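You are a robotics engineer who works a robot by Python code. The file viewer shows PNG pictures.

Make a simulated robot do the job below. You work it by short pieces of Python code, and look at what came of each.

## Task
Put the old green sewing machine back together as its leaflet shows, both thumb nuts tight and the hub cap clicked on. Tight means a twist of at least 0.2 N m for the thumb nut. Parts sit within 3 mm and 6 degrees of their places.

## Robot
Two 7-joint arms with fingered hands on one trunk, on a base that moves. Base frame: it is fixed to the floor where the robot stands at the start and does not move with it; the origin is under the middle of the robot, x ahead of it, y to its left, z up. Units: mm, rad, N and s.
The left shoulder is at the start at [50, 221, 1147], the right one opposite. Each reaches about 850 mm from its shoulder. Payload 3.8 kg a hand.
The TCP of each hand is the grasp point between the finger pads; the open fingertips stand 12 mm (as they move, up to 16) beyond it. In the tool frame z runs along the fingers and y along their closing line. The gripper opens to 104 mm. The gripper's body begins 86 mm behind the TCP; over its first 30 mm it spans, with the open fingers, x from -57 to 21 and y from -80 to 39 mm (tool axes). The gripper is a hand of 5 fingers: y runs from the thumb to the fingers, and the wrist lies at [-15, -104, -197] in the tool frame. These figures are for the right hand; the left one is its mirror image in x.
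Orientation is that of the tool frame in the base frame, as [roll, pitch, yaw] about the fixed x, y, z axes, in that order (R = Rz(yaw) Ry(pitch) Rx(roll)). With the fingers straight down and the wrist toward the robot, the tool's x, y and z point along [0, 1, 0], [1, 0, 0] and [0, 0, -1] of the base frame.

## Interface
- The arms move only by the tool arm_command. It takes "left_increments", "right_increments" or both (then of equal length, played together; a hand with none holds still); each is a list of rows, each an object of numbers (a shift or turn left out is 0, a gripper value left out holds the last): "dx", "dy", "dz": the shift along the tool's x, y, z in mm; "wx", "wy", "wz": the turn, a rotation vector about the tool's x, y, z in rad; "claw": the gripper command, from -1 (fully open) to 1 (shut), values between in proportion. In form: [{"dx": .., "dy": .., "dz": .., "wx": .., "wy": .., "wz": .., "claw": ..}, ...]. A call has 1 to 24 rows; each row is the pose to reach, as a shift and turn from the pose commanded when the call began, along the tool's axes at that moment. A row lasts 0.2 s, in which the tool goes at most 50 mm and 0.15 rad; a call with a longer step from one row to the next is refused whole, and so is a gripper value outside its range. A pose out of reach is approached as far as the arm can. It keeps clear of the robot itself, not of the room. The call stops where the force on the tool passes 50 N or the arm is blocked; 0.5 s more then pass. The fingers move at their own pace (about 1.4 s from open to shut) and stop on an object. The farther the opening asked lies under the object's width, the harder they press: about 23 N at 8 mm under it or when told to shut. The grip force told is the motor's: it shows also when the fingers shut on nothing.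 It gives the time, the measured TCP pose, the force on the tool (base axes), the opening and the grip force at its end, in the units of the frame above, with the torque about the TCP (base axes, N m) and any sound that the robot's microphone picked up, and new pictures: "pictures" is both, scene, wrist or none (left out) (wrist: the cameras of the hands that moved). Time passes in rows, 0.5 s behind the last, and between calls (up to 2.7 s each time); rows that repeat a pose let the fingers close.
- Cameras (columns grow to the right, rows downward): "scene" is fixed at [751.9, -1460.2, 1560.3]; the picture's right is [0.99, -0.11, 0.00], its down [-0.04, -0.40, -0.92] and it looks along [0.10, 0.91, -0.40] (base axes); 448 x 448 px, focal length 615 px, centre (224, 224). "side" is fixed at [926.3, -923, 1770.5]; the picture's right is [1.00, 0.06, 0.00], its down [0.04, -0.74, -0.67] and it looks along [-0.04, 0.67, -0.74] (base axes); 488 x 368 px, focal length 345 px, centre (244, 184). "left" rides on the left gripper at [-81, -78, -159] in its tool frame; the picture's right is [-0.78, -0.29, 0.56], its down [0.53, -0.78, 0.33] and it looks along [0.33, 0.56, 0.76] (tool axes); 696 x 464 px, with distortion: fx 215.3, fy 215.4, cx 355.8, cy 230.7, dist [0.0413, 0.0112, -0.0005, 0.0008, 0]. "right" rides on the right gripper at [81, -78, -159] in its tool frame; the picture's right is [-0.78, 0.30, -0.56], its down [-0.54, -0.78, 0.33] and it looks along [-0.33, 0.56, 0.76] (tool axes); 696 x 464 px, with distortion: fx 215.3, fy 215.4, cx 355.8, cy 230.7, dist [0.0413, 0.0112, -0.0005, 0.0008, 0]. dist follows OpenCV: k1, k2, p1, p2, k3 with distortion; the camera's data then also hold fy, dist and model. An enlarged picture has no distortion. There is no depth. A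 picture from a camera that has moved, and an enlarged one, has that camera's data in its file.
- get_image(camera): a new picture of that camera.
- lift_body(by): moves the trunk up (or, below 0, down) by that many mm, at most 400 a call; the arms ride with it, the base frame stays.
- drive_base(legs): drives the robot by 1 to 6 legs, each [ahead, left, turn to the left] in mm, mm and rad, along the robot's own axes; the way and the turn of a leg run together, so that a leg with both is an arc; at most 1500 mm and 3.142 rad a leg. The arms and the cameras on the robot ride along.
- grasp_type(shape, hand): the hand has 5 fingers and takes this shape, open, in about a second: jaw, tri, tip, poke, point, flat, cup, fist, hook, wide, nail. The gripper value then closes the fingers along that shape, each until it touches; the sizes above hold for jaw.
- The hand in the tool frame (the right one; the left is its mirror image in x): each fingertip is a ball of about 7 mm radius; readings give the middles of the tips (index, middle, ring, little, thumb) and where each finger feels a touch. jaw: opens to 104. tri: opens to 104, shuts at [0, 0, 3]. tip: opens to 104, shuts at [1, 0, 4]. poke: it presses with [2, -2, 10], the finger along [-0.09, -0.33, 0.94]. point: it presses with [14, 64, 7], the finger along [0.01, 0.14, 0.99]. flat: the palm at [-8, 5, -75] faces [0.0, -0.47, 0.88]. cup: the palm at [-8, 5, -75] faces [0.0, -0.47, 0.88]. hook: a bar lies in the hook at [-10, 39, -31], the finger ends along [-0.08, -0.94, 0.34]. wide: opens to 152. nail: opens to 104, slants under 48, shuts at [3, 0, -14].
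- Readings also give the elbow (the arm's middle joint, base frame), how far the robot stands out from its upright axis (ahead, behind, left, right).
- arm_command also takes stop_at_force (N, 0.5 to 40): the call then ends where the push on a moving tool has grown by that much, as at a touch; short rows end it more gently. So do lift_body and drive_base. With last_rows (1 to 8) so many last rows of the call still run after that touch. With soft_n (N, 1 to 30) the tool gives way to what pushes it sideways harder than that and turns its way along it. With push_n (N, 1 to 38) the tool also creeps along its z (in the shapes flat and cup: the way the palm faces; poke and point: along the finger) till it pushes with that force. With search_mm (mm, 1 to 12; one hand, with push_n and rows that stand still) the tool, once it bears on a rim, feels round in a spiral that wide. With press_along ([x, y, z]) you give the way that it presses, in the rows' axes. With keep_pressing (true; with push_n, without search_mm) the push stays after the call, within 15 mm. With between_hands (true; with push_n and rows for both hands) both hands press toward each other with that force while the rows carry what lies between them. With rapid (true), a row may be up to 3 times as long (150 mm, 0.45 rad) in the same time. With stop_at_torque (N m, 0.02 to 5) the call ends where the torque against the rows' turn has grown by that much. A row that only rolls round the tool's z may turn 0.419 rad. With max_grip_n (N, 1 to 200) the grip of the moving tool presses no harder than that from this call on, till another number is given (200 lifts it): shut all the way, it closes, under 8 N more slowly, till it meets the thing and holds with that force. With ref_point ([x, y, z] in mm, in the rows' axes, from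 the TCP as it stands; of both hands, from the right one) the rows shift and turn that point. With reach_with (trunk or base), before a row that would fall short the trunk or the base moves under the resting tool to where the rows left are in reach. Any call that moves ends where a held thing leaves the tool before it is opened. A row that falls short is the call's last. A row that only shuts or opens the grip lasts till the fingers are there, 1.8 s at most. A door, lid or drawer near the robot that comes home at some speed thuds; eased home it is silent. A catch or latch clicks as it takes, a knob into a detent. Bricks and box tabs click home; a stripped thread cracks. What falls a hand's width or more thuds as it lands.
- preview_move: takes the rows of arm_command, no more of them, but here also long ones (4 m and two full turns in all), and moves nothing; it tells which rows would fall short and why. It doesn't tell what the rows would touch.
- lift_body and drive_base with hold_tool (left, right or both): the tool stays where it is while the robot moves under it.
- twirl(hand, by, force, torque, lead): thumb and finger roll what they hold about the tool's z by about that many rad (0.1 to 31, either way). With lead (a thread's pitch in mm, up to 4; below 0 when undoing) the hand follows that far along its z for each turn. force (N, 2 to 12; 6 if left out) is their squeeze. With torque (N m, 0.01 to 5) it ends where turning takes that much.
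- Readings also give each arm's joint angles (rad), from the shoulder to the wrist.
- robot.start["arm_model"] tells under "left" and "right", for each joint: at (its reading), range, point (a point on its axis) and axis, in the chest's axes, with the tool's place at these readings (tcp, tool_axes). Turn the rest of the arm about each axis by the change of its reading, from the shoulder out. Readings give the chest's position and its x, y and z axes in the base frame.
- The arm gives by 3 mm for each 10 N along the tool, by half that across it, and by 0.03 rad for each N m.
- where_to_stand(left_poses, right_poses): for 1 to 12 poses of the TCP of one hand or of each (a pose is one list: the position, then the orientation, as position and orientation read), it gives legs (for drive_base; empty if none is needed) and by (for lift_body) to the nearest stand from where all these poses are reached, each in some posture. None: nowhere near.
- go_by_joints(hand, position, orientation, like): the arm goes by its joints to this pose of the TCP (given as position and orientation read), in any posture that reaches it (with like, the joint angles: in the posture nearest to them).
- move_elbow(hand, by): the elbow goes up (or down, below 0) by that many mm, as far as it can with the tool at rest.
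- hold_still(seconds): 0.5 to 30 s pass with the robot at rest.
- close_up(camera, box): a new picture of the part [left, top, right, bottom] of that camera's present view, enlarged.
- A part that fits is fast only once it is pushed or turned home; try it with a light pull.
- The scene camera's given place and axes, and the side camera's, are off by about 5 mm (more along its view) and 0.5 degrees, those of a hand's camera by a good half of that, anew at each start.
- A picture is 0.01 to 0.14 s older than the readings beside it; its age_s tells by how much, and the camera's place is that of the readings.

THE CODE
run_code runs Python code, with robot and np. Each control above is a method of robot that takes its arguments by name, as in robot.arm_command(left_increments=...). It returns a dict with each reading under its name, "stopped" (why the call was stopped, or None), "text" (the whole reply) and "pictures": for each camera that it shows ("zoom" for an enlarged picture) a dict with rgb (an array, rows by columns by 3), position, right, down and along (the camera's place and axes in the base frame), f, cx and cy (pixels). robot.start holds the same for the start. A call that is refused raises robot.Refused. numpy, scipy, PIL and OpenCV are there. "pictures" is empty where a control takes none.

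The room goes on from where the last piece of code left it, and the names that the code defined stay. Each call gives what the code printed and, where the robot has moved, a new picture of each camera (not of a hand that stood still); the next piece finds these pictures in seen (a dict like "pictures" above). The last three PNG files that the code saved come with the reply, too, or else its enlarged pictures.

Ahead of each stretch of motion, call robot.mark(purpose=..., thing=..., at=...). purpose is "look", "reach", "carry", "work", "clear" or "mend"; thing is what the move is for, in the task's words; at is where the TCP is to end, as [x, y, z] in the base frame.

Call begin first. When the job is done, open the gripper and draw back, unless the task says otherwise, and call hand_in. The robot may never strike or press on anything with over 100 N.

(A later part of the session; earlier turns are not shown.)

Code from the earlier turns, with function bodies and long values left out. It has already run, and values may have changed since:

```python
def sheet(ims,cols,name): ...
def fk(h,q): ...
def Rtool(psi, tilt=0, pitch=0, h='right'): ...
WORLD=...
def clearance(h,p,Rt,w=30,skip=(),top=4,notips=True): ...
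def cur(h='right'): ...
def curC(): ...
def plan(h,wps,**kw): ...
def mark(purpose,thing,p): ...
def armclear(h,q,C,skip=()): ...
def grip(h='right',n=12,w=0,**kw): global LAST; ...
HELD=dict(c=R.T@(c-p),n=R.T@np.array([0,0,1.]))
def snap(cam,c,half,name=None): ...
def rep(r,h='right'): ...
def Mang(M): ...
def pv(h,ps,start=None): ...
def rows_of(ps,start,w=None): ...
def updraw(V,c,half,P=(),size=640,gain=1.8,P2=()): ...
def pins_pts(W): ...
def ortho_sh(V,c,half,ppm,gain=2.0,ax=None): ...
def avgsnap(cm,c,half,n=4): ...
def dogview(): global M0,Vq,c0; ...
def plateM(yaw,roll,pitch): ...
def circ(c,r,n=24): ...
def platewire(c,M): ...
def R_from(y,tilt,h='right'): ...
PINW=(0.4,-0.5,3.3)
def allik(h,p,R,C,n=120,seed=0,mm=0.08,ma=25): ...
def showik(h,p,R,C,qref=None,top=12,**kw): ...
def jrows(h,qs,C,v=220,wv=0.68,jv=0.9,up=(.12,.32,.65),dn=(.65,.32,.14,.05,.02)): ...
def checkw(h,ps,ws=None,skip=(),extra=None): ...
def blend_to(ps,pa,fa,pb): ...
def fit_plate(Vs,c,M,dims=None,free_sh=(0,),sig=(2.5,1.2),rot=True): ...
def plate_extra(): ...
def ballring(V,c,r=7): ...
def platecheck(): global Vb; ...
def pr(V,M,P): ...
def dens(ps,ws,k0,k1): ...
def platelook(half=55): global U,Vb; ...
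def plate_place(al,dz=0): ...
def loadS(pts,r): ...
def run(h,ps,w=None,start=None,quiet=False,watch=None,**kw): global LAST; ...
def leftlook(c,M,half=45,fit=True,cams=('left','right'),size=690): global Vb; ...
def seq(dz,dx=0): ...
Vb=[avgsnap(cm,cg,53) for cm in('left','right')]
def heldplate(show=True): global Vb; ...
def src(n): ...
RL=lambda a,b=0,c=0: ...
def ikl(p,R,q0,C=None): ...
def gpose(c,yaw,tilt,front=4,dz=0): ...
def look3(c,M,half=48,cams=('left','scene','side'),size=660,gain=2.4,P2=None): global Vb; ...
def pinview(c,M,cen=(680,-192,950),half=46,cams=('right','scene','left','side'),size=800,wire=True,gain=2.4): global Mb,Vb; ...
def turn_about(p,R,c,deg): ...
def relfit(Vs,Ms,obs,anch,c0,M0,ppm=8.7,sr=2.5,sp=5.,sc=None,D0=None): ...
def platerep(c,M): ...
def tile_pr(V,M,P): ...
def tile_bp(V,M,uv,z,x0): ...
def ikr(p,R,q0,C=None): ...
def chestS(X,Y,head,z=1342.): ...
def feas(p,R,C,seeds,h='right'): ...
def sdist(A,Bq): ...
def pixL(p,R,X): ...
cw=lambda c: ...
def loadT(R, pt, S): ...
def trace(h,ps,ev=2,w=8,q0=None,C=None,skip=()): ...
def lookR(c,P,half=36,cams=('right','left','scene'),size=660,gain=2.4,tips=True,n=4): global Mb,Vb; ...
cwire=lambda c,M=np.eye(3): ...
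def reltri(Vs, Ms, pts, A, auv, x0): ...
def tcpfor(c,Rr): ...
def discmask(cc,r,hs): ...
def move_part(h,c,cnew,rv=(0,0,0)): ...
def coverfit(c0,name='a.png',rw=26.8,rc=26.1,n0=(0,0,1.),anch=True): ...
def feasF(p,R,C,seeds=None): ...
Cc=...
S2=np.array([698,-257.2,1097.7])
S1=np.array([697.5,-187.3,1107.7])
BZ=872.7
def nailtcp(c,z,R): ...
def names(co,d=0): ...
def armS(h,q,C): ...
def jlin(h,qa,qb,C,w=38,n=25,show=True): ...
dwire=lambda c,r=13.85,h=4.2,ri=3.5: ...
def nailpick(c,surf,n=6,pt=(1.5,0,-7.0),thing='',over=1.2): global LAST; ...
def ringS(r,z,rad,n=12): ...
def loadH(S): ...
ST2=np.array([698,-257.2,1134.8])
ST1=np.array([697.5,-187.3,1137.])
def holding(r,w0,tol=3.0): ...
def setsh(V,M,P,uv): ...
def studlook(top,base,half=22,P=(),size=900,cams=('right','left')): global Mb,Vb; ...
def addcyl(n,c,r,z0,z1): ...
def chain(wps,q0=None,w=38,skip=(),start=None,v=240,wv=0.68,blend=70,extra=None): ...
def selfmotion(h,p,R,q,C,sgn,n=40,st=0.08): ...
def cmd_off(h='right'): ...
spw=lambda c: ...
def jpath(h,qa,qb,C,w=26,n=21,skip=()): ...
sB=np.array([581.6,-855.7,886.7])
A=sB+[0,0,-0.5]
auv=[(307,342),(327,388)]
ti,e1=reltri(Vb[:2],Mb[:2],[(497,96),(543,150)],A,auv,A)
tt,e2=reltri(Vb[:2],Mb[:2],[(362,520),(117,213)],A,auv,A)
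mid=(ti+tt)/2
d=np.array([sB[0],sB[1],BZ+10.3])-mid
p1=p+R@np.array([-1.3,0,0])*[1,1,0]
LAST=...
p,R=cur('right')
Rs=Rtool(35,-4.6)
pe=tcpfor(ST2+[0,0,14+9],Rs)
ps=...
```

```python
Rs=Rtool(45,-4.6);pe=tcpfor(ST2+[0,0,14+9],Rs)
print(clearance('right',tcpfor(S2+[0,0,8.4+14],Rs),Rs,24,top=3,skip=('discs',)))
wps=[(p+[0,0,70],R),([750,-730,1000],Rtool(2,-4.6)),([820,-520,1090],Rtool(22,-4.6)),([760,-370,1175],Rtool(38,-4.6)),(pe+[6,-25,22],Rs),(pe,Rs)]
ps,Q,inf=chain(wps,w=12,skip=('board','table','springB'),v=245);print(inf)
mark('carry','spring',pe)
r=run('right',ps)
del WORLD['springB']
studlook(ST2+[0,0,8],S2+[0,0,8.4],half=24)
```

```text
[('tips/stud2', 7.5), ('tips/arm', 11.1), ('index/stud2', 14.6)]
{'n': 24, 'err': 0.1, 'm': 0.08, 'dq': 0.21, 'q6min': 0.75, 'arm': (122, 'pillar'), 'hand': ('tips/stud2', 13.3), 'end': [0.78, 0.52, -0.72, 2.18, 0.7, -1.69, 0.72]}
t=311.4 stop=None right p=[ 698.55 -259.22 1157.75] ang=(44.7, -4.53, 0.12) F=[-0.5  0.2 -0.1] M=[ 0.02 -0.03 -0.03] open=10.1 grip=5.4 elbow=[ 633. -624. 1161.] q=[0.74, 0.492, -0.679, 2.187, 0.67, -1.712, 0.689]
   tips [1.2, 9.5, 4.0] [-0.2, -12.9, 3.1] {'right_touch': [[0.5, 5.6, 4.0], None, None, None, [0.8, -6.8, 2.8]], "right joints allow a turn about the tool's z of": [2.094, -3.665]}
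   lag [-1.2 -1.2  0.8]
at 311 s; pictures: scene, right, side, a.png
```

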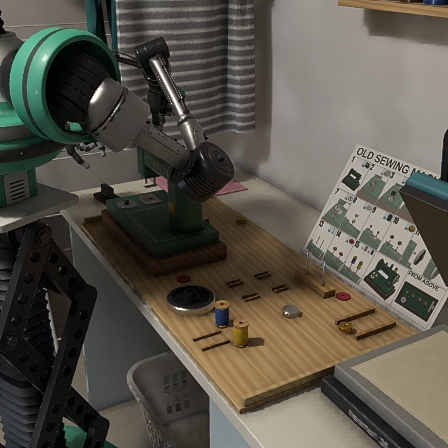

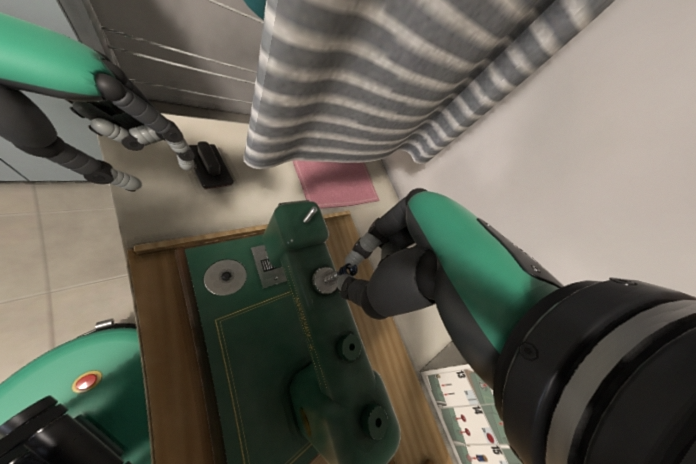

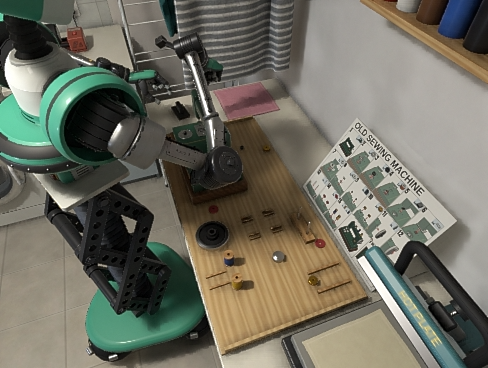

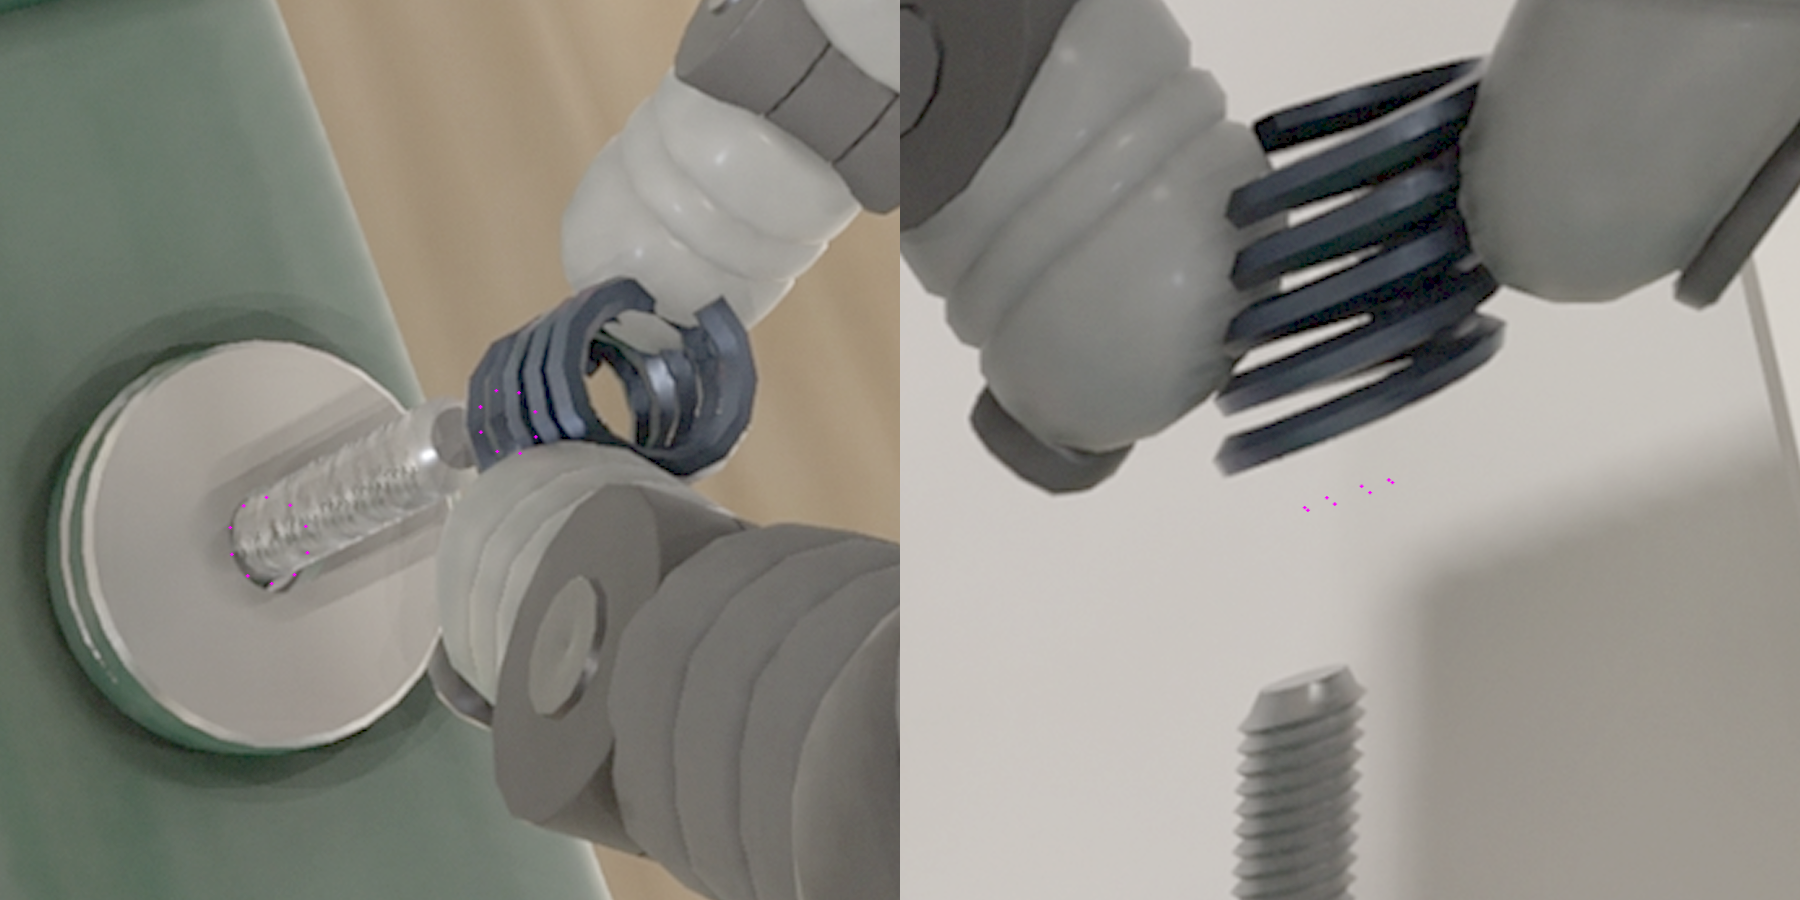

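```python
auv=[(462,437),(405,678)]
bot,e1=reltri(Vb,Mb,[(556,408),(461,398)],ST2,auv,ST2+[0,0,10]);top,e2=reltri(Vb,Mb,[(660,377),(472,100)],ST2,auv,ST2+[0,0,20])
n_=(top-bot)/np.linalg.norm(top-bot);print(bot-ST2,e1,top-ST2,e2,n_)
cb=bot-1.2*n_
p1,R1=move_part('right',cb,ST2+[0,0,1.5],(0,0,0))
mark('carry','spring',p1)
r=run('right',plan('right',[(p1+[0,0,3],R1),(p1,R1)],v=45))
studlook(ST2,S2+[0,0,8.4],half=20)
```

```text
[-0.52851584 -1.41181667 12.31443798] [-2. 10. -8. -3.] [-0.25609833 -1.81006675 24.69089563] [ 1. -3.  2.  1.] [ 0.02199424 -0.03215361  0.99924091]
t=312.5 stop=None right p=[ 697.5  -257.26 1148.44] ang=(44.73, -4.66, 0.16) F=[-0.6  0.5  0. ] M=[-0.03  0.01  0.02] open=10.0 grip=5.9 elbow=[ 629. -625. 1158.] q=[0.721, 0.497, -0.691, 2.185, 0.653, -1.689, 0.689]
   tips [1.2, 9.5, 4.0] [-0.2, -12.9, 3.1] {'right_touch': [[-0.1, 5.9, 4.0], None, None, None, [0.4, -7.3, 3.0]], "right joints allow a turn about the tool's z of": [0.524, -3.665]}
   lag [ 0.4 -1.8  0.7]
at 312 s; pictures: scene, right, side, a.png
```

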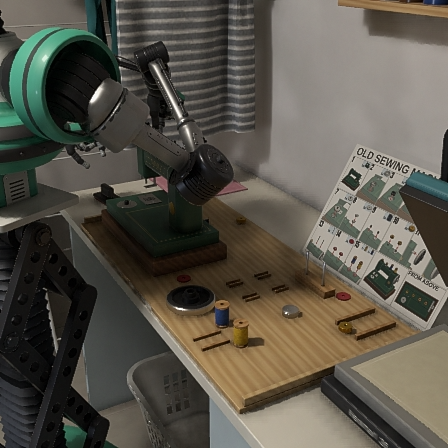

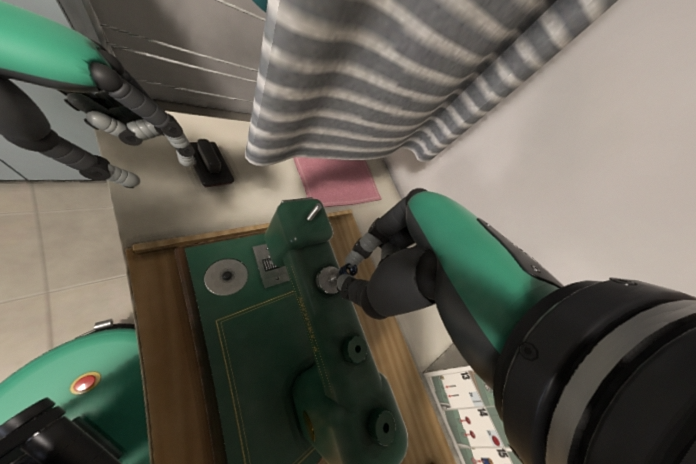

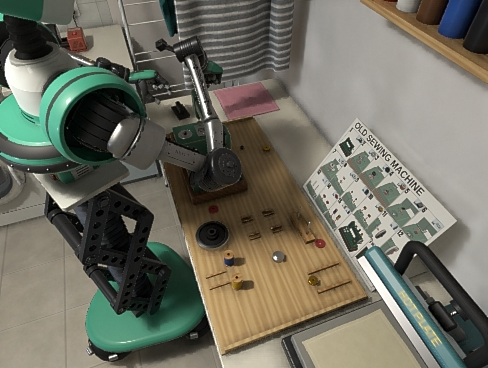

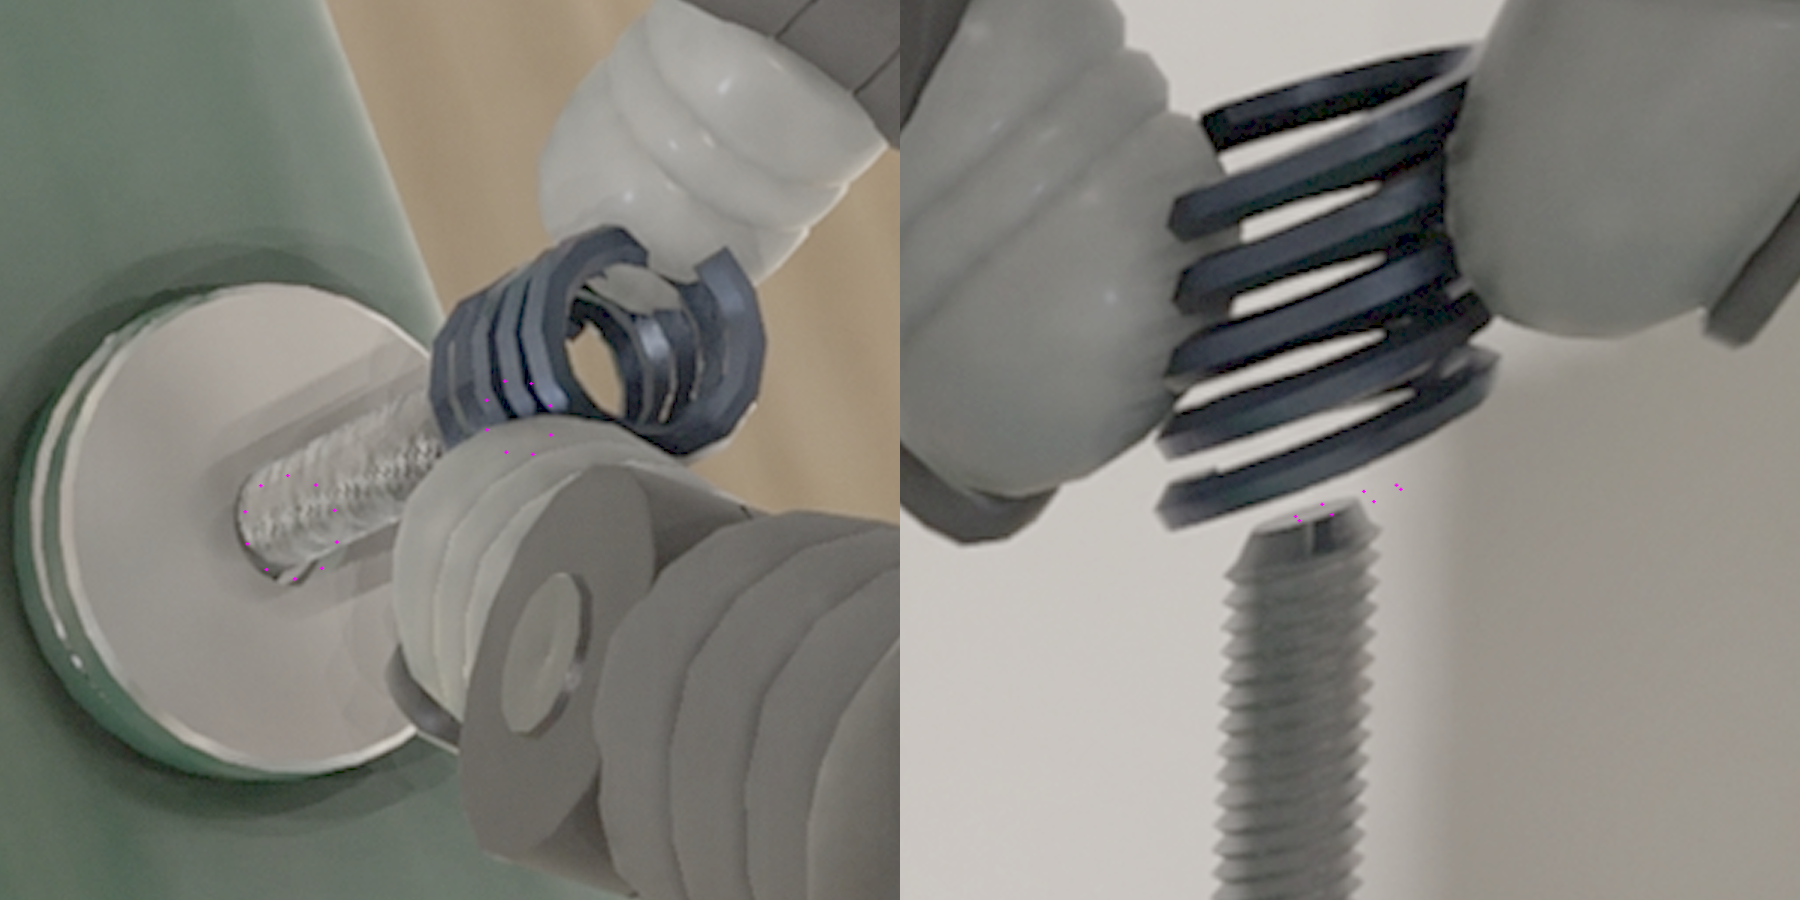

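```python
auv=[(512,416),(407,515)]
bot,e1=reltri(Vb,Mb,[(546,380),(428,440)],ST2,auv,ST2+[0,0,3]);print(bot-ST2,e1)
e=(ST2-bot)*[1,1,0];dz=bot[2]-1.1-(S2[2]+8.2)
if np.linalg.norm(e)<2.2:
    p,R=cur('right')
    ps=[(p+e+[0,0,-z],R) for z in(0.3,2,5,9.5,14.5,19.5,24,dz-2.5,dz-0.8)]
    mark('carry','spring',ps[-1][0])
    r=run('right',ps,stop_at_force=3)
    lookR(S2+[0,0,20],spw(S2+[0,0,22.4]),half=28,cams=('right','left'),size=700,tips=False)
```

```text
[5.05666694e-02 2.20535341e-03 3.09834934e+00] [ -6.  22. -18.  -6.]
t=314.6 stop=None right p=[ 698.09 -257.94 1119.2 ] ang=(44.73, -4.68, 0.15) F=[-0.2  0.4  0.8] M=[0.04 0.01 0.  ] open=8.8 grip=5.2 elbow=[ 621. -638. 1147.] q=[0.653, 0.527, -0.716, 2.182, 0.607, -1.613, 0.681]
   tips [1.2, 9.5, 4.0] [-0.6, -11.7, 1.6] {'right_touch': [[-0.6, 6.0, 3.7], None, None, None, [0.9, -5.1, 2.6]], "right joints allow a turn about the tool's z of": [2.094, -3.665]}
   lag [-0.4 -1.  -0.1]
at 315 s; pictures: scene, right, side, a.png
```

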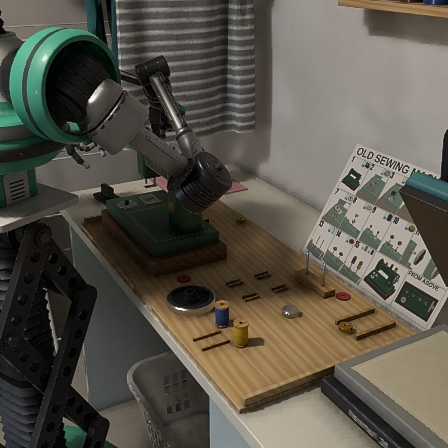

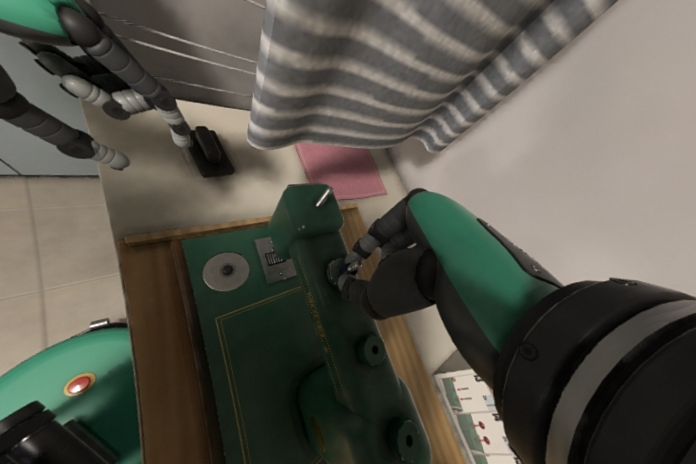

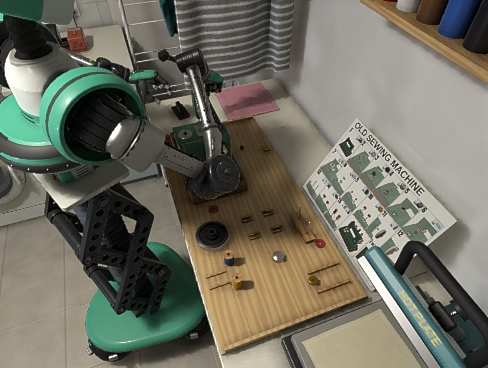

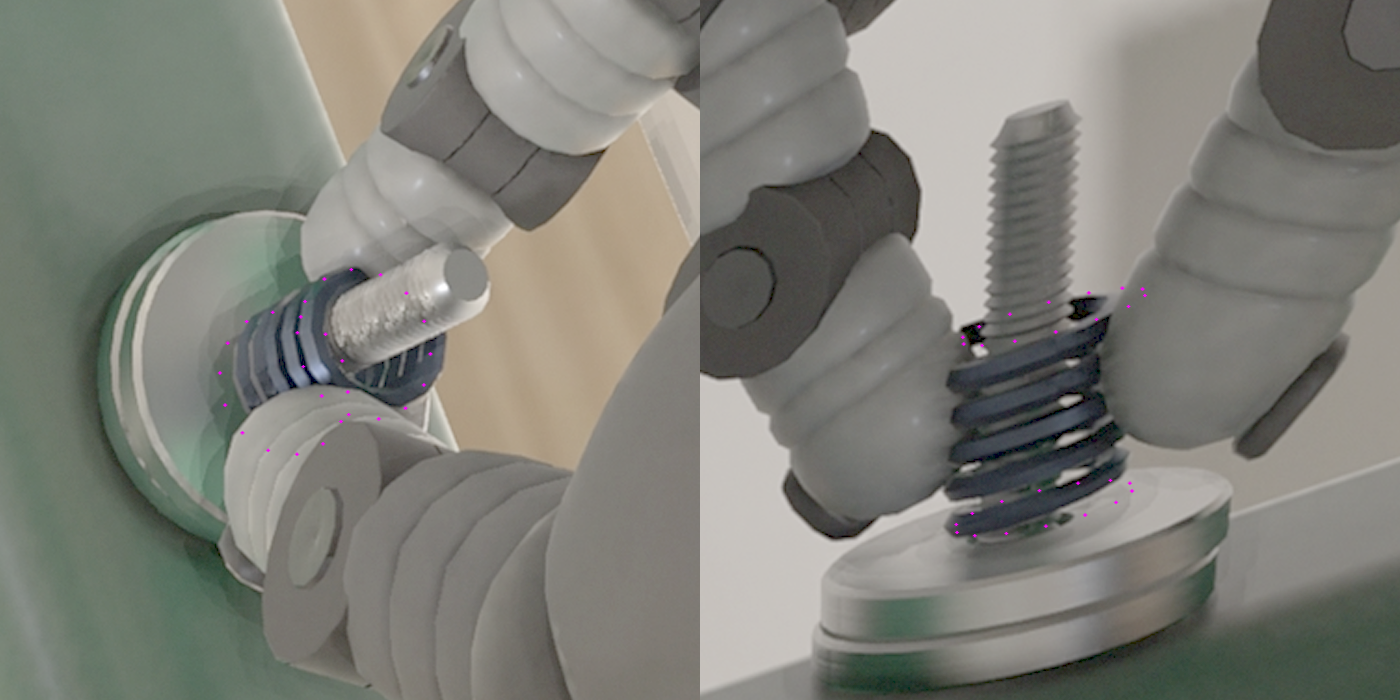

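```python
addcyl('spr2',(698,-257.2),6,1100,1120)
sA=np.array([820.9,-271.3,886.7]);p,R=cur('right');qn=np.array(LAST['right_joint angles'])
for psi,tl in((75,-5),(90,-5),(75,-15),(60,-15),(60,-25),(90,-15),(45,-25),(105,-5)):
    Ra=Rtool(psi,tl);pa=sA+[0,0,-3.7]-Ra@np.array(PINW)
    wps=[(p+[0,0,42],R),([770,-270,1165],Rtool((45+psi)/2,(tl-5)/2)),(pa+[10,0,170],Ra),(pa+[0,0,24],Ra),(pa,Ra)]
    ps,Q,inf=chain(wps,w=24,skip=('board','table','springA','spr2','stud2','discs'));print(psi,tl,inf)
    q_=Q[-1];o=selfmotion('right',pa,Ra,q_,Cc,1,n=14);print('      raised:',[(round((Cc[0]+Cc[1]@fk('right',x)[2][3])[2]),armclear('right',x,Cc)[0]) for x in [q_]+o[::3]])
```

```text
75 -5 {'n': 15, 'err': 0.1, 'm': 0.31, 'dq': 0.22, 'q6min': 0.98, 'arm': (3, 'pillar'), 'hand': ('cam/arm', -7.2), 'end': [0.58, 0.42, -0.68, 1.24, 1.06, -0.98, -0.56]}
      raised: [(1123, 3), (1129, 6), (1146, 13), (1164, 19), (1183, 24), (1201, 28)]
90 -5 {'n': 17, 'err': 0.0, 'm': 0.31, 'dq': 0.22, 'q6min': 1.11, 'arm': (12, 'pillar'), 'hand': ('cam/pillar', 3.7), 'end': [0.66, 0.36, -0.68, 1.07, 1.21, -1.11, -0.92]}
      raised: [(1134, 12), (1139, 15), (1153, 23), (1169, 29), (1185, 35), (1202, 40)]
75 -15 {'n': 16, 'err': 0.1, 'm': 0.32, 'dq': 0.2, 'q6min': 1.09, 'arm': (19, 'shaft'), 'hand': ('cam/pillar', 19.2), 'end': [0.63, 0.35, -0.6, 1.05, 1.2, -1.09, -0.67]}
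      raised: [(1129, 18), (1133, 22), (1146, 28), (1161, 34), (1177, 39), (1192, 43)]
60 -15 {'n': 15, 'err': 0.1, 'm': 0.32, 'dq': 0.17, 'q6min': 0.96, 'arm': (9, 'shaft'), 'hand': ('cam/arm', 7.0), 'end': [0.52, 0.41, -0.6, 1.24, 1.04, -0.96, -0.31]}
      raised: [(1115, 9), (1120, 12), (1136, 17), (1154, 22), (1172, 26), (1191, 30)]
60 -25 {'n': 15, 'err': 0.1, 'm': 0.32, 'dq': 0.17, 'q6min': 1.04, 'arm': (20, 'shaft'), 'hand': ('little/nutA', 24.6), 'end': [0.55, 0.35, -0.5, 1.08, 1.2, -1.04, -0.45]}
      raised: [(1117, 20), (1121, 24), (1134, 34), (1148, 40), (1163, 45), (1179, 49)]
90 -15 {'n': 17, 'err': 0.1, 'm': 0.31, 'dq': 0.23, 'q6min': 1.23, 'arm': (15, 'pillar'), 'hand': ('cam/pillar', 33.8), 'end': [0.77, 0.27, -0.63, 0.79, 1.3, -1.23, -1.01]}
      raised: [(1152, 15), (1155, 18), (1165, 27), (1176, 34), (1187, 41), (1199, 47)]
45 -25 {'n': 15, 'err': 0.1, 'm': 0.32, 'dq': 0.12, 'q6min': 0.89, 'arm': (8, 'shaft'), 'hand': ('cam/arm', 18.7), 'end': [0.43, 0.4, -0.5, 1.29, 1.01, -0.89, -0.06]}
      raised: [(1102, 8), (1107, 11), (1123, 20), (1140, 25), (1159, 28), (1177, 31)]
105 -5 {'n': 19, 'err': 0.0, 'm': 0.31, 'dq': 0.21, 'q6min': 1.25, 'arm': (12, 'pillar'), 'hand': ('cam/pillar', 24.9), 'end': [0.78, 0.29, -0.7, 0.86, 1.3, -1.25, -1.24]}
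      raised: [(1153, 12), (1156, 15), (1167, 24), (1180, 33), (1193, 39), (1206, 45)]
at 315 s; pictures: none, as the robot has not moved
```

```python
mark('clear','spring',p+[0,0,45])
r=run('right',[(p,R)]*2,w=24)
if 'right_touch' not in r:
    r=run('right',plan('right',[(p+[0,0,30],R),(p+[14,0,48],R)],v=200,blend=12))
    Ra=Rtool(80,-15);pa=sA+[0,0,-3.7]-Ra@np.array(PINW)
    mark('reach','spring',pa+[0,0,24])
    r=robot.move_elbow(hand='right',by=170);LAST=r;rep(r,'right')
    wps=[([775,-268,1160],Rtool(65,-11)),(pa+[12,0,170],Ra),(pa+[0,0,24],Ra)]
    ps,Q,inf=chain(wps+[(pa,Ra)],w=24,skip=('board','table','springA'));print(inf,pv('right',ps));Q=trace('right',ps,2,24)
    V=avgsnap('left',S2+[0,0,20],40);sheet([updraw(V,S2+[0,0,20],30,size=600)[0]],1,'b.png')
```

```text
t=316.3 stop=None right p=[ 698.21 -258.23 1119.21] ang=(44.72, -4.68, 0.15) F=[ 0.9 -0.7  0.9] M=[ 0.03 -0.    0.01] open=27.4 grip=0.1 elbow=[ 621. -638. 1147.] q=[0.653, 0.527, -0.716, 2.182, 0.607, -1.613, 0.681]
   tips [0.3, 19.5, 3.7] [-0.3, -20.3, 1.6] {'right_mean force': [-0.19, 0.18, 0.28], "right joints allow a turn about the tool's z of": [2.094, -3.665]}
   lag [ 0.3 -0.6 -0. ]
t=317.8 stop=None right p=[ 711.01 -256.6  1167.4 ] ang=(44.72, -4.54, 0.17) F=[ 0.1  0.9 -0.2] M=[ 0.01  0.03 -0.02] open=27.4 grip=0.1 elbow=[ 636. -617. 1164.] q=[0.768, 0.485, -0.658, 2.143, 0.693, -1.712, 0.66]
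   tips [0.3, 19.5, 3.7] [-0.3, -20.3, 1.6] {"right joints allow a turn about the tool's z of": [2.269, -3.665]}
   lag [ 1.3 -2.1 -0.4]
t=319.6 stop=None right p=[ 712.19 -259.54 1164.95] ang=(45.14, -4.39, 0.08) F=[ 0.7  0.4 -0.1] M=[-0.03  0.01 -0.01] open=27.4 grip=0.1 elbow=[ 685. -683. 1339.] q=[1.562, 0.845, -1.492, 2.143, 1.094, -1.208, 1.049]
   tips [0.3, 19.5, 3.7] [-0.3, -20.3, 1.6] {}
   lag [0.  0.7 2. ]
{'n': 15, 'err': 0.1, 'm': 0.38, 'dq': 0.29, 'q6min': 0.81, 'arm': (50, 'pillar'), 'hand': ('cam/pillar', 22.9), 'end': [1.02, 0.52, -1.42, 0.98, 1.93, -0.81, -0.79]} every row is in reach
[ 715. -260. 1165.] 46.0 [ 1.56  0.85 -1.49  2.13  1.1  -1.19  1.02] m 0.38 [('tips/stud2', 22.3)] (214, 'stud2') [ 682. -685. 1340.] 
[ 735. -263. 1163.] 52.0 [ 1.54  0.89 -1.48  2.04  1.23 -1.08  0.79] m 0.47 [('tips/stud2', 30.3)] (213, 'boss2') [ 678. -696. 1336.] 
[ 780. -268. 1143.] 66.0 [ 1.46  0.88 -1.45  1.78  1.57 -0.95  0.22] m 0.73 [('tips/arm', 58.1)] (187, 'shelf') [ 678. -695. 1322.] 
[ 821. -270. 1071.] 77.0 [ 1.32  0.76 -1.43  1.43  1.82 -0.94 -0.32] m 1.04 [('tips/arm', 86.5)] (158, 'pillar') [ 682. -663. 1286.] 
[ 828. -271.  983.] 80.0 [ 1.17  0.65 -1.43  1.21  1.88 -0.89 -0.58] m 0.98 [('cam/pillar', 59.4)] (101, 'pillar') [ 677. -637. 1247.] 
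[ 822. -271.  909.] 80.0 [ 1.05  0.56 -1.43  1.05  1.91 -0.82 -0.73] m 0.95 [('tips/springA', 15.7)] (58, 'pillar') [ 666. -616. 1214.] 
[ 822. -271.  889.] 80.0 [ 1.02  0.52 -1.42  0.98  1.93 -0.81 -0.79] m 0.92 [('tips/springA', 3.4)] (50, 'pillar') [ 662. -607. 1204.] 
[ 822. -271.  886.] 80.0 [ 1.02  0.52 -1.42  0.96  1.93 -0.81 -0.79] m 0.92 [('tips/springA', 3.1)] (49, 'pillar') [ 661. -605. 1203.]
at 320 s; pictures: scene, right, side, b.png
```

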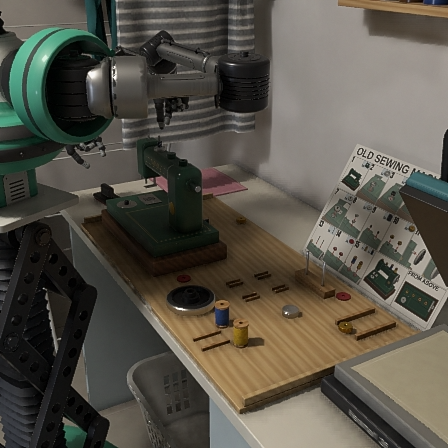

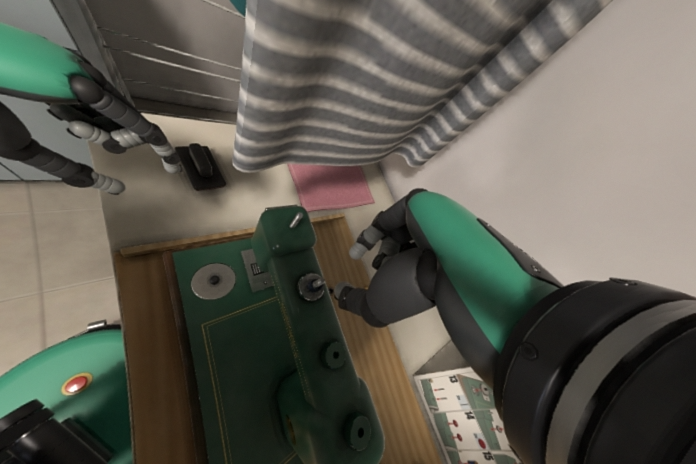

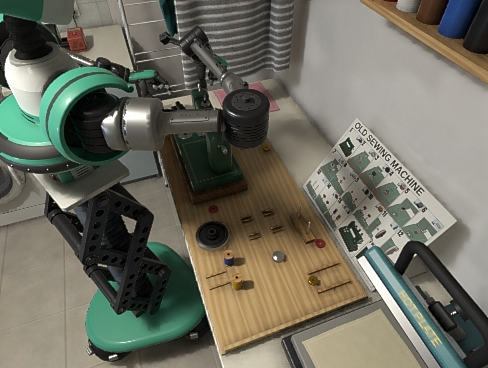

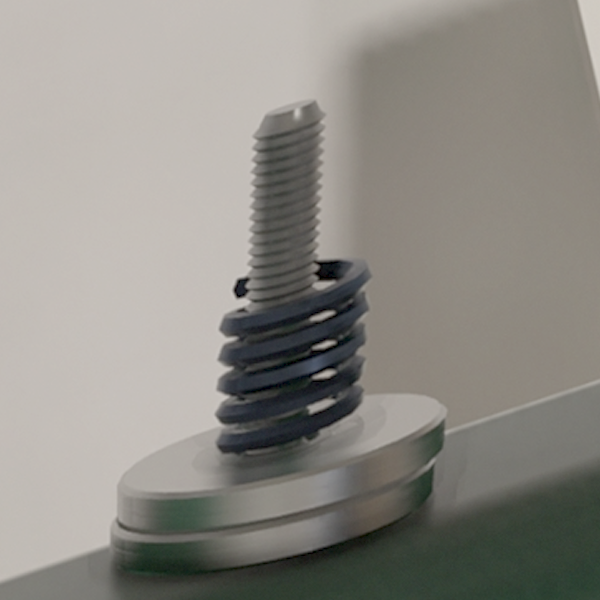

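```python
ps=plan('right',wps,v=220,blend=60,wv=0.65)
r=run('right',ps,w=25)
print(armclear('right',np.array(r['right_joint angles']),curC()))
for nm_,c in(('nutA',(909,-308.7,880)),): snap('right',c,40,'SA_'+nm_)
lookR(sA+[0,0,8],spw(sA),half=30,cams=('right','scene','side','left'),size=700)
```

```text
t=322.7 stop=None right p=[ 819.6  -268.23  909.97] ang=(79.85, -14.96, 0.11) F=[ 0.5  0.3 -0.3] M=[ 0.01  0.03 -0.01] open=23.2 grip=0.0 elbow=[ 662. -622. 1213.] q=[1.023, 0.565, -1.372, 1.065, 1.862, -0.836, -0.709]
   tips [1.4, 19.1, 4.3] [-0.1, -19.8, 3.6] {"right joints allow a turn about the tool's z of": [2.443, -0.524]}
   lag [ 1.8 -2.   2. ]
(57, 'pillar')
at 323 s; pictures: scene, right, side, a.png
```

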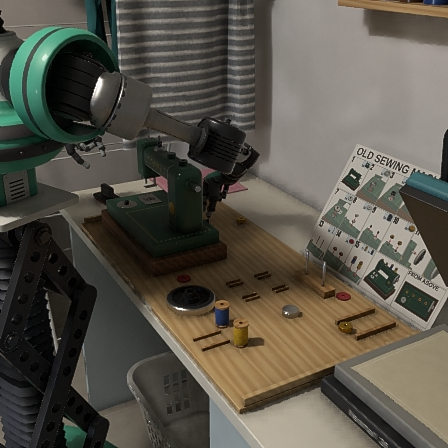

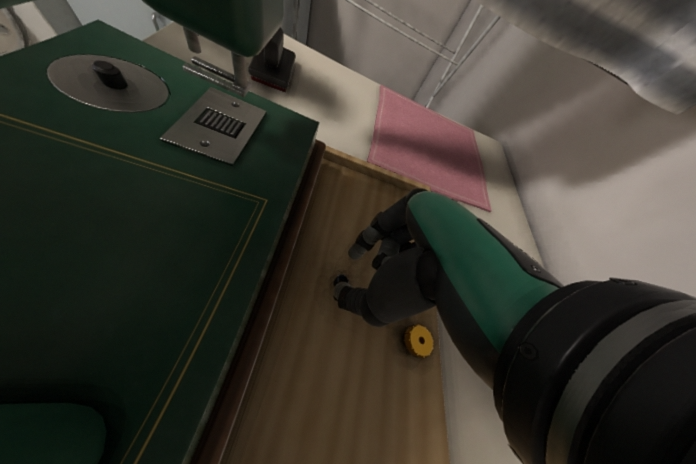

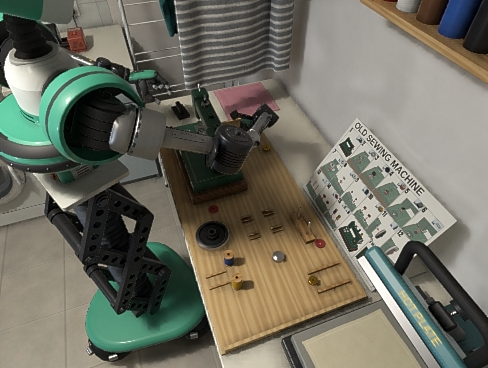

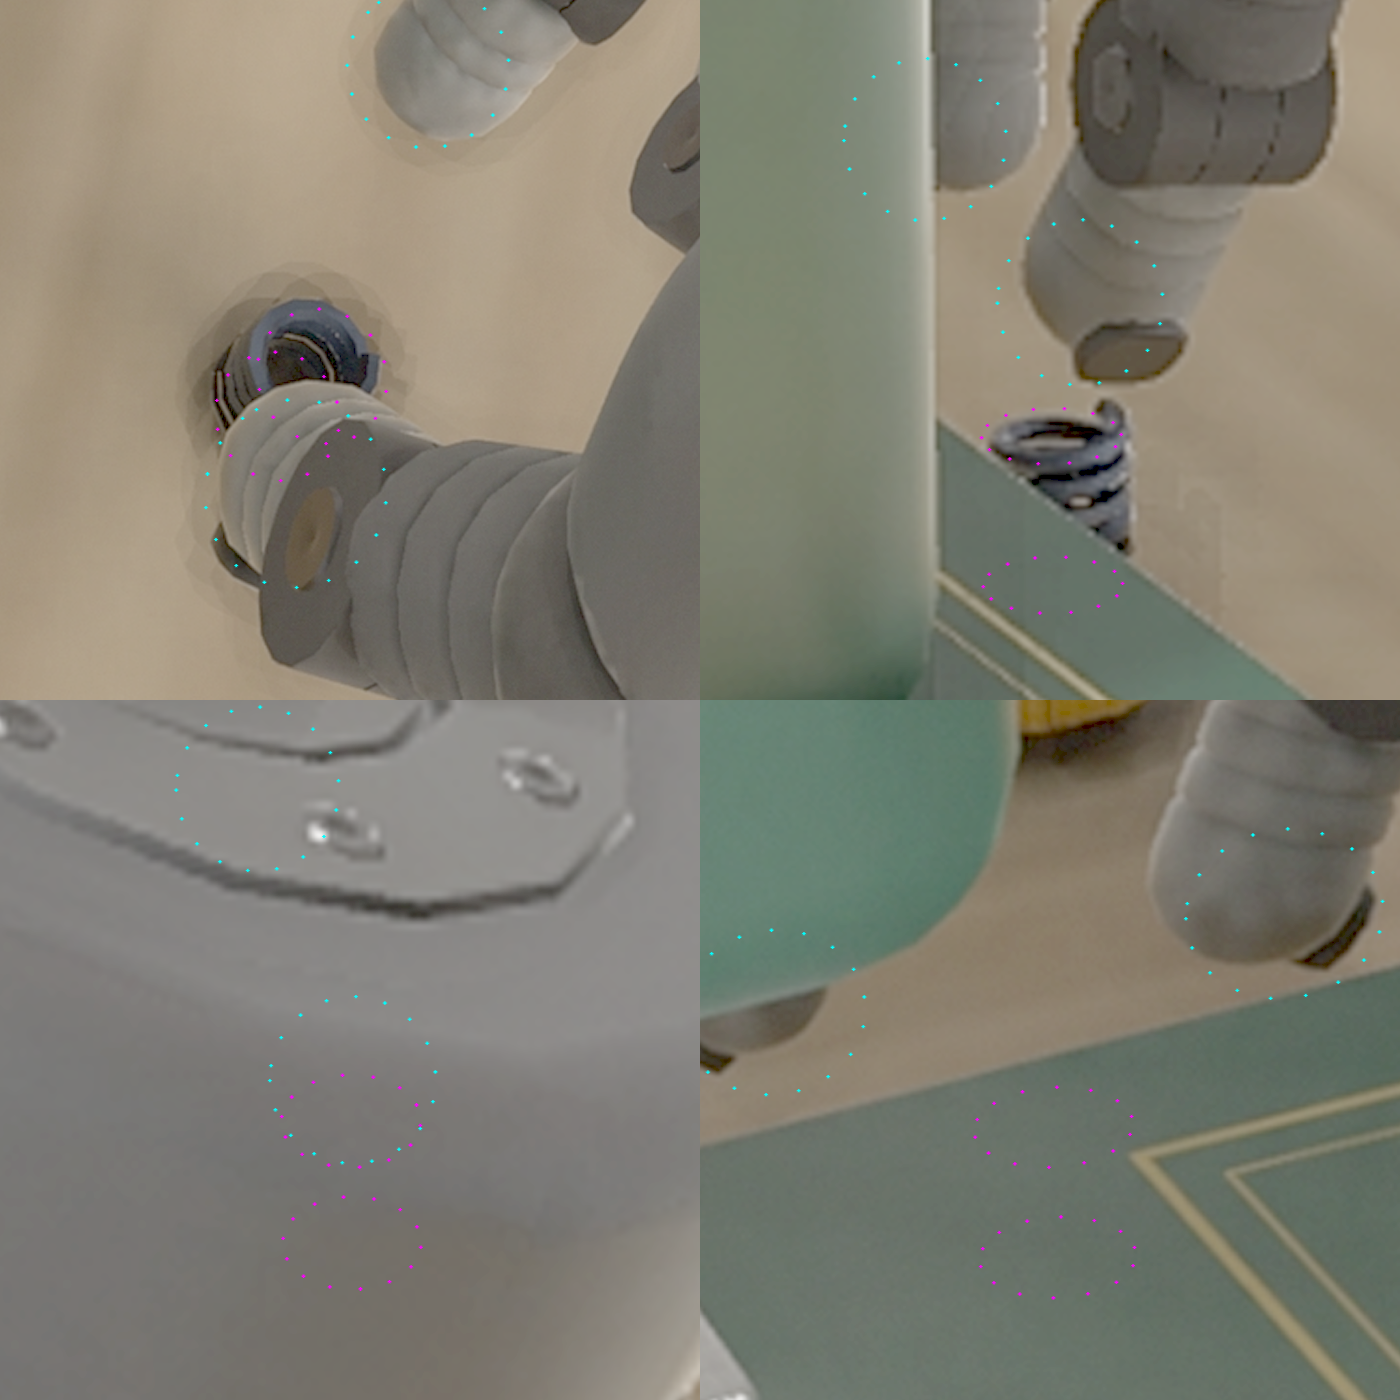

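```python
A=sA+[0,0,-0.5];auv=[(315,367),(359,438)]
ti,e1=reltri(Vb[:2],Mb[:2],[(448,67),(268,113)],A,auv,A);tt,e2=reltri(Vb[:2],Mb[:2],[(320,478),(410,272)],A,auv,A)
p,R=cur('right');mid=(ti+tt)/2;print(ti-sA,e1,tt-sA,e2,'mid',mid-sA,'tool',R.T@(ti-p),R.T@(tt-p))
d=np.array([sA[0],sA[1],BZ+10.3])-mid+R@np.array([-0.6,0,0])
if np.linalg.norm(d[:2])<6:
    ps=[(p+d*np.array([min(1,f*2.4),min(1,f*2.4),f]),R) for f in(0.12,0.36,0.66,0.88,0.97,1.0)]
    mark('reach','spring',p+d)
    r=run('right',ps,stop_at_force=2.5)
    lookR(sA+[0,0,-3],spw(sA),half=26,cams=('right','scene'),size=700)
```

```text
[ 1.80622864 20.70920924 21.79585504] [ 4.  3. -5.  0.] [ -3.61101321 -16.01847096  21.66361865] [ 2.  2. -3.  0.] mid [-0.90239229  2.34536914 21.72973685] tool [-0.33867188 17.90645848  1.46876484] [ -1.45715056 -19.2012245    1.23348314]
t=324.4 stop=None right p=[ 821.79 -269.33  885.21] ang=(79.93, -14.86, 0.16) F=[-0.8  0.7 -0.3] M=[-0.02  0.03  0.01] open=23.2 grip=0.1 elbow=[ 657. -605. 1197.] q=[0.981, 0.513, -1.349, 0.962, 1.878, -0.833, -0.792]
   tips [1.4, 19.1, 4.3] [-0.1, -19.8, 3.6] {"right joints allow a turn about the tool's z of": [0.349, -0.349]}
   lag [ 1.1 -3.1  1.4]
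at 324 s; pictures: scene, right, side, a.png
```

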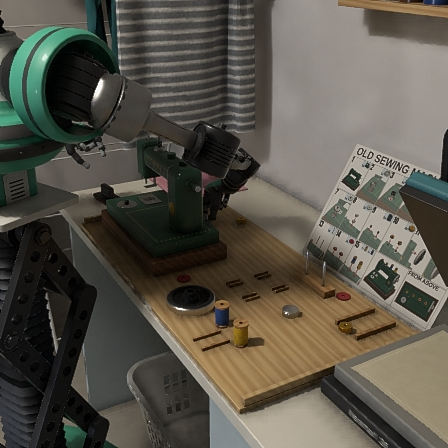

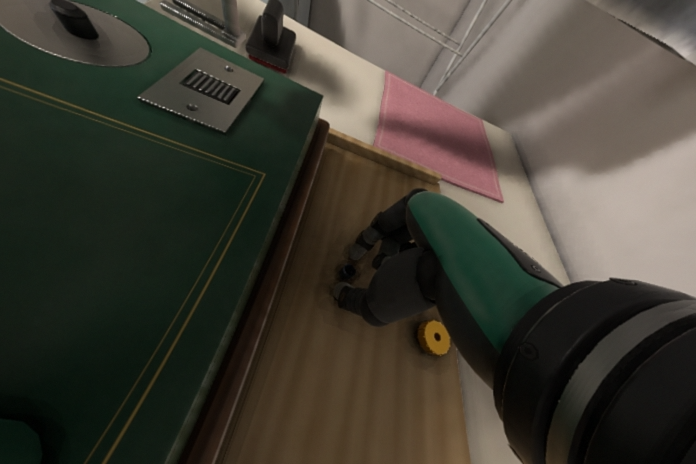

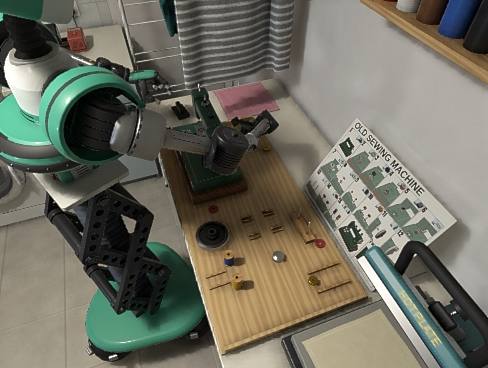

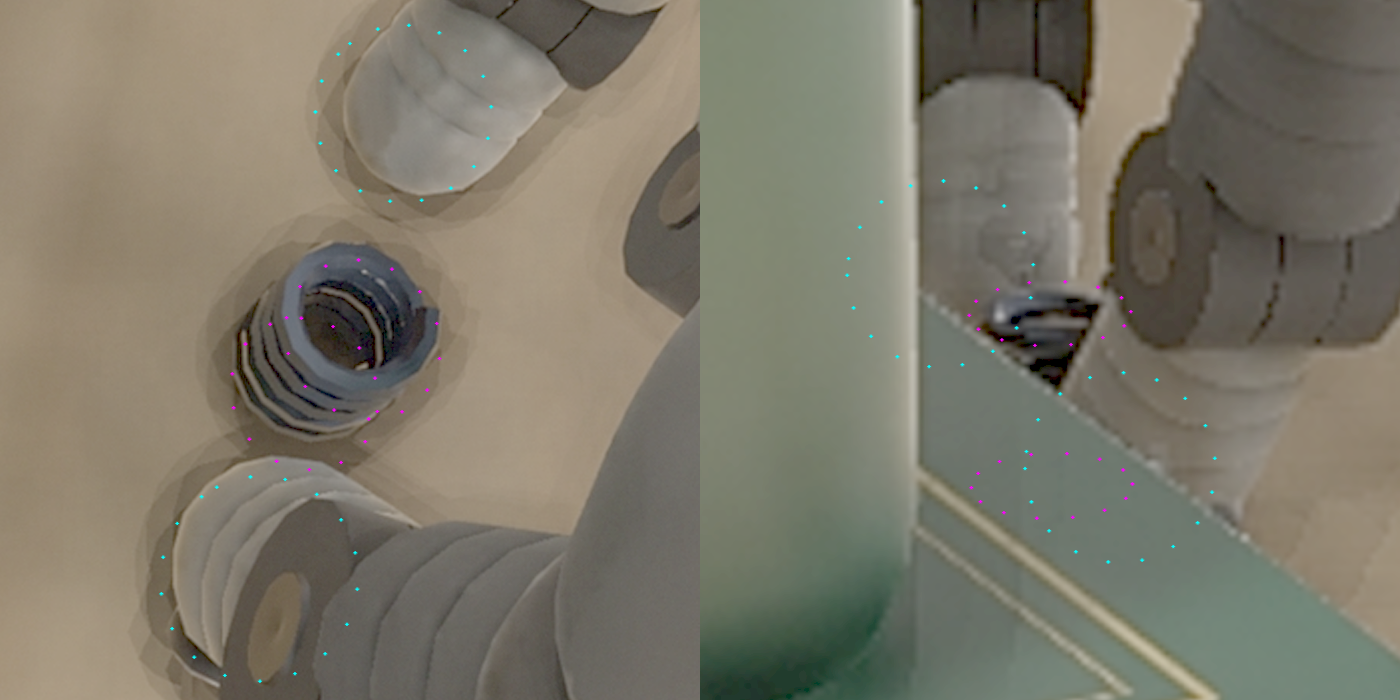

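```python
r=grip('right',n=6)
p,R=cur('right');HELD['c']=np.array([0.3,0.3,-0.5]);HELD['M']=R.copy()
Rs=Rtool(55,-14.9);pe=tcpfor(ST1+[0,0,14+8],Rs)
print(clearance('right',tcpfor(S1+[0,0,14],Rs),Rs,24,top=3))
wps=[(p+[0,0,25],R),(p+[10,0,170],R),([785,-235,1172],Rtool(68,-14.9)),(pe+[14,-6,18],Rs),(pe,Rs)]
ps,Q,inf=chain(wps,w=12,skip=('board','table','springA'),v=230,blend=60);print(inf,pv('right',ps))
if holding(r,10.5,2.5) and inf['hand'][1]>10:
    mark('carry','spring',pe)
    r=run('right',ps);del WORLD['springA']
    studlook(ST1+[0,0,8],S1,half=24,cams=('right','left','scene'),size=750)
```

```text
t=325.9 stop=None right p=[ 822.3  -271.1   884.31] ang=(79.83, -14.88, 0.17) F=[ 0.   1.3 -0.1] M=[-0.02 -0.02  0.02] open=7.9 grip=6.3 elbow=[ 654. -606. 1198.] q=[0.979, 0.511, -1.347, 0.962, 1.878, -0.833, -0.792]
   tips [1.0, 9.6, 3.6] [0.5, -12.7, 3.0] {'right_mean force': [-0.05, -0.09, 0.04], 'right_touch': [[0.6, 4.4, 3.3], None, None, None, [0.1, -7.2, 2.6]], "right joints allow a turn about the tool's z of": [0.349, -0.349]}
   lag [ 0.6 -1.3  1.3]
[('tips/head', 2.6), ('tips/stud1', 7.6), ('tips/arm', 13.0)]
{'n': 15, 'err': 0.1, 'm': 0.58, 'dq': 0.33, 'q6min': 0.83, 'arm': (49, 'pillar'), 'hand': ('tips/stud1', 12.6), 'end': [1.52, 0.69, -1.49, 1.93, 1.26, -0.99, 0.87]} every row is in reach
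at 326 s; pictures: scene, right, side
```

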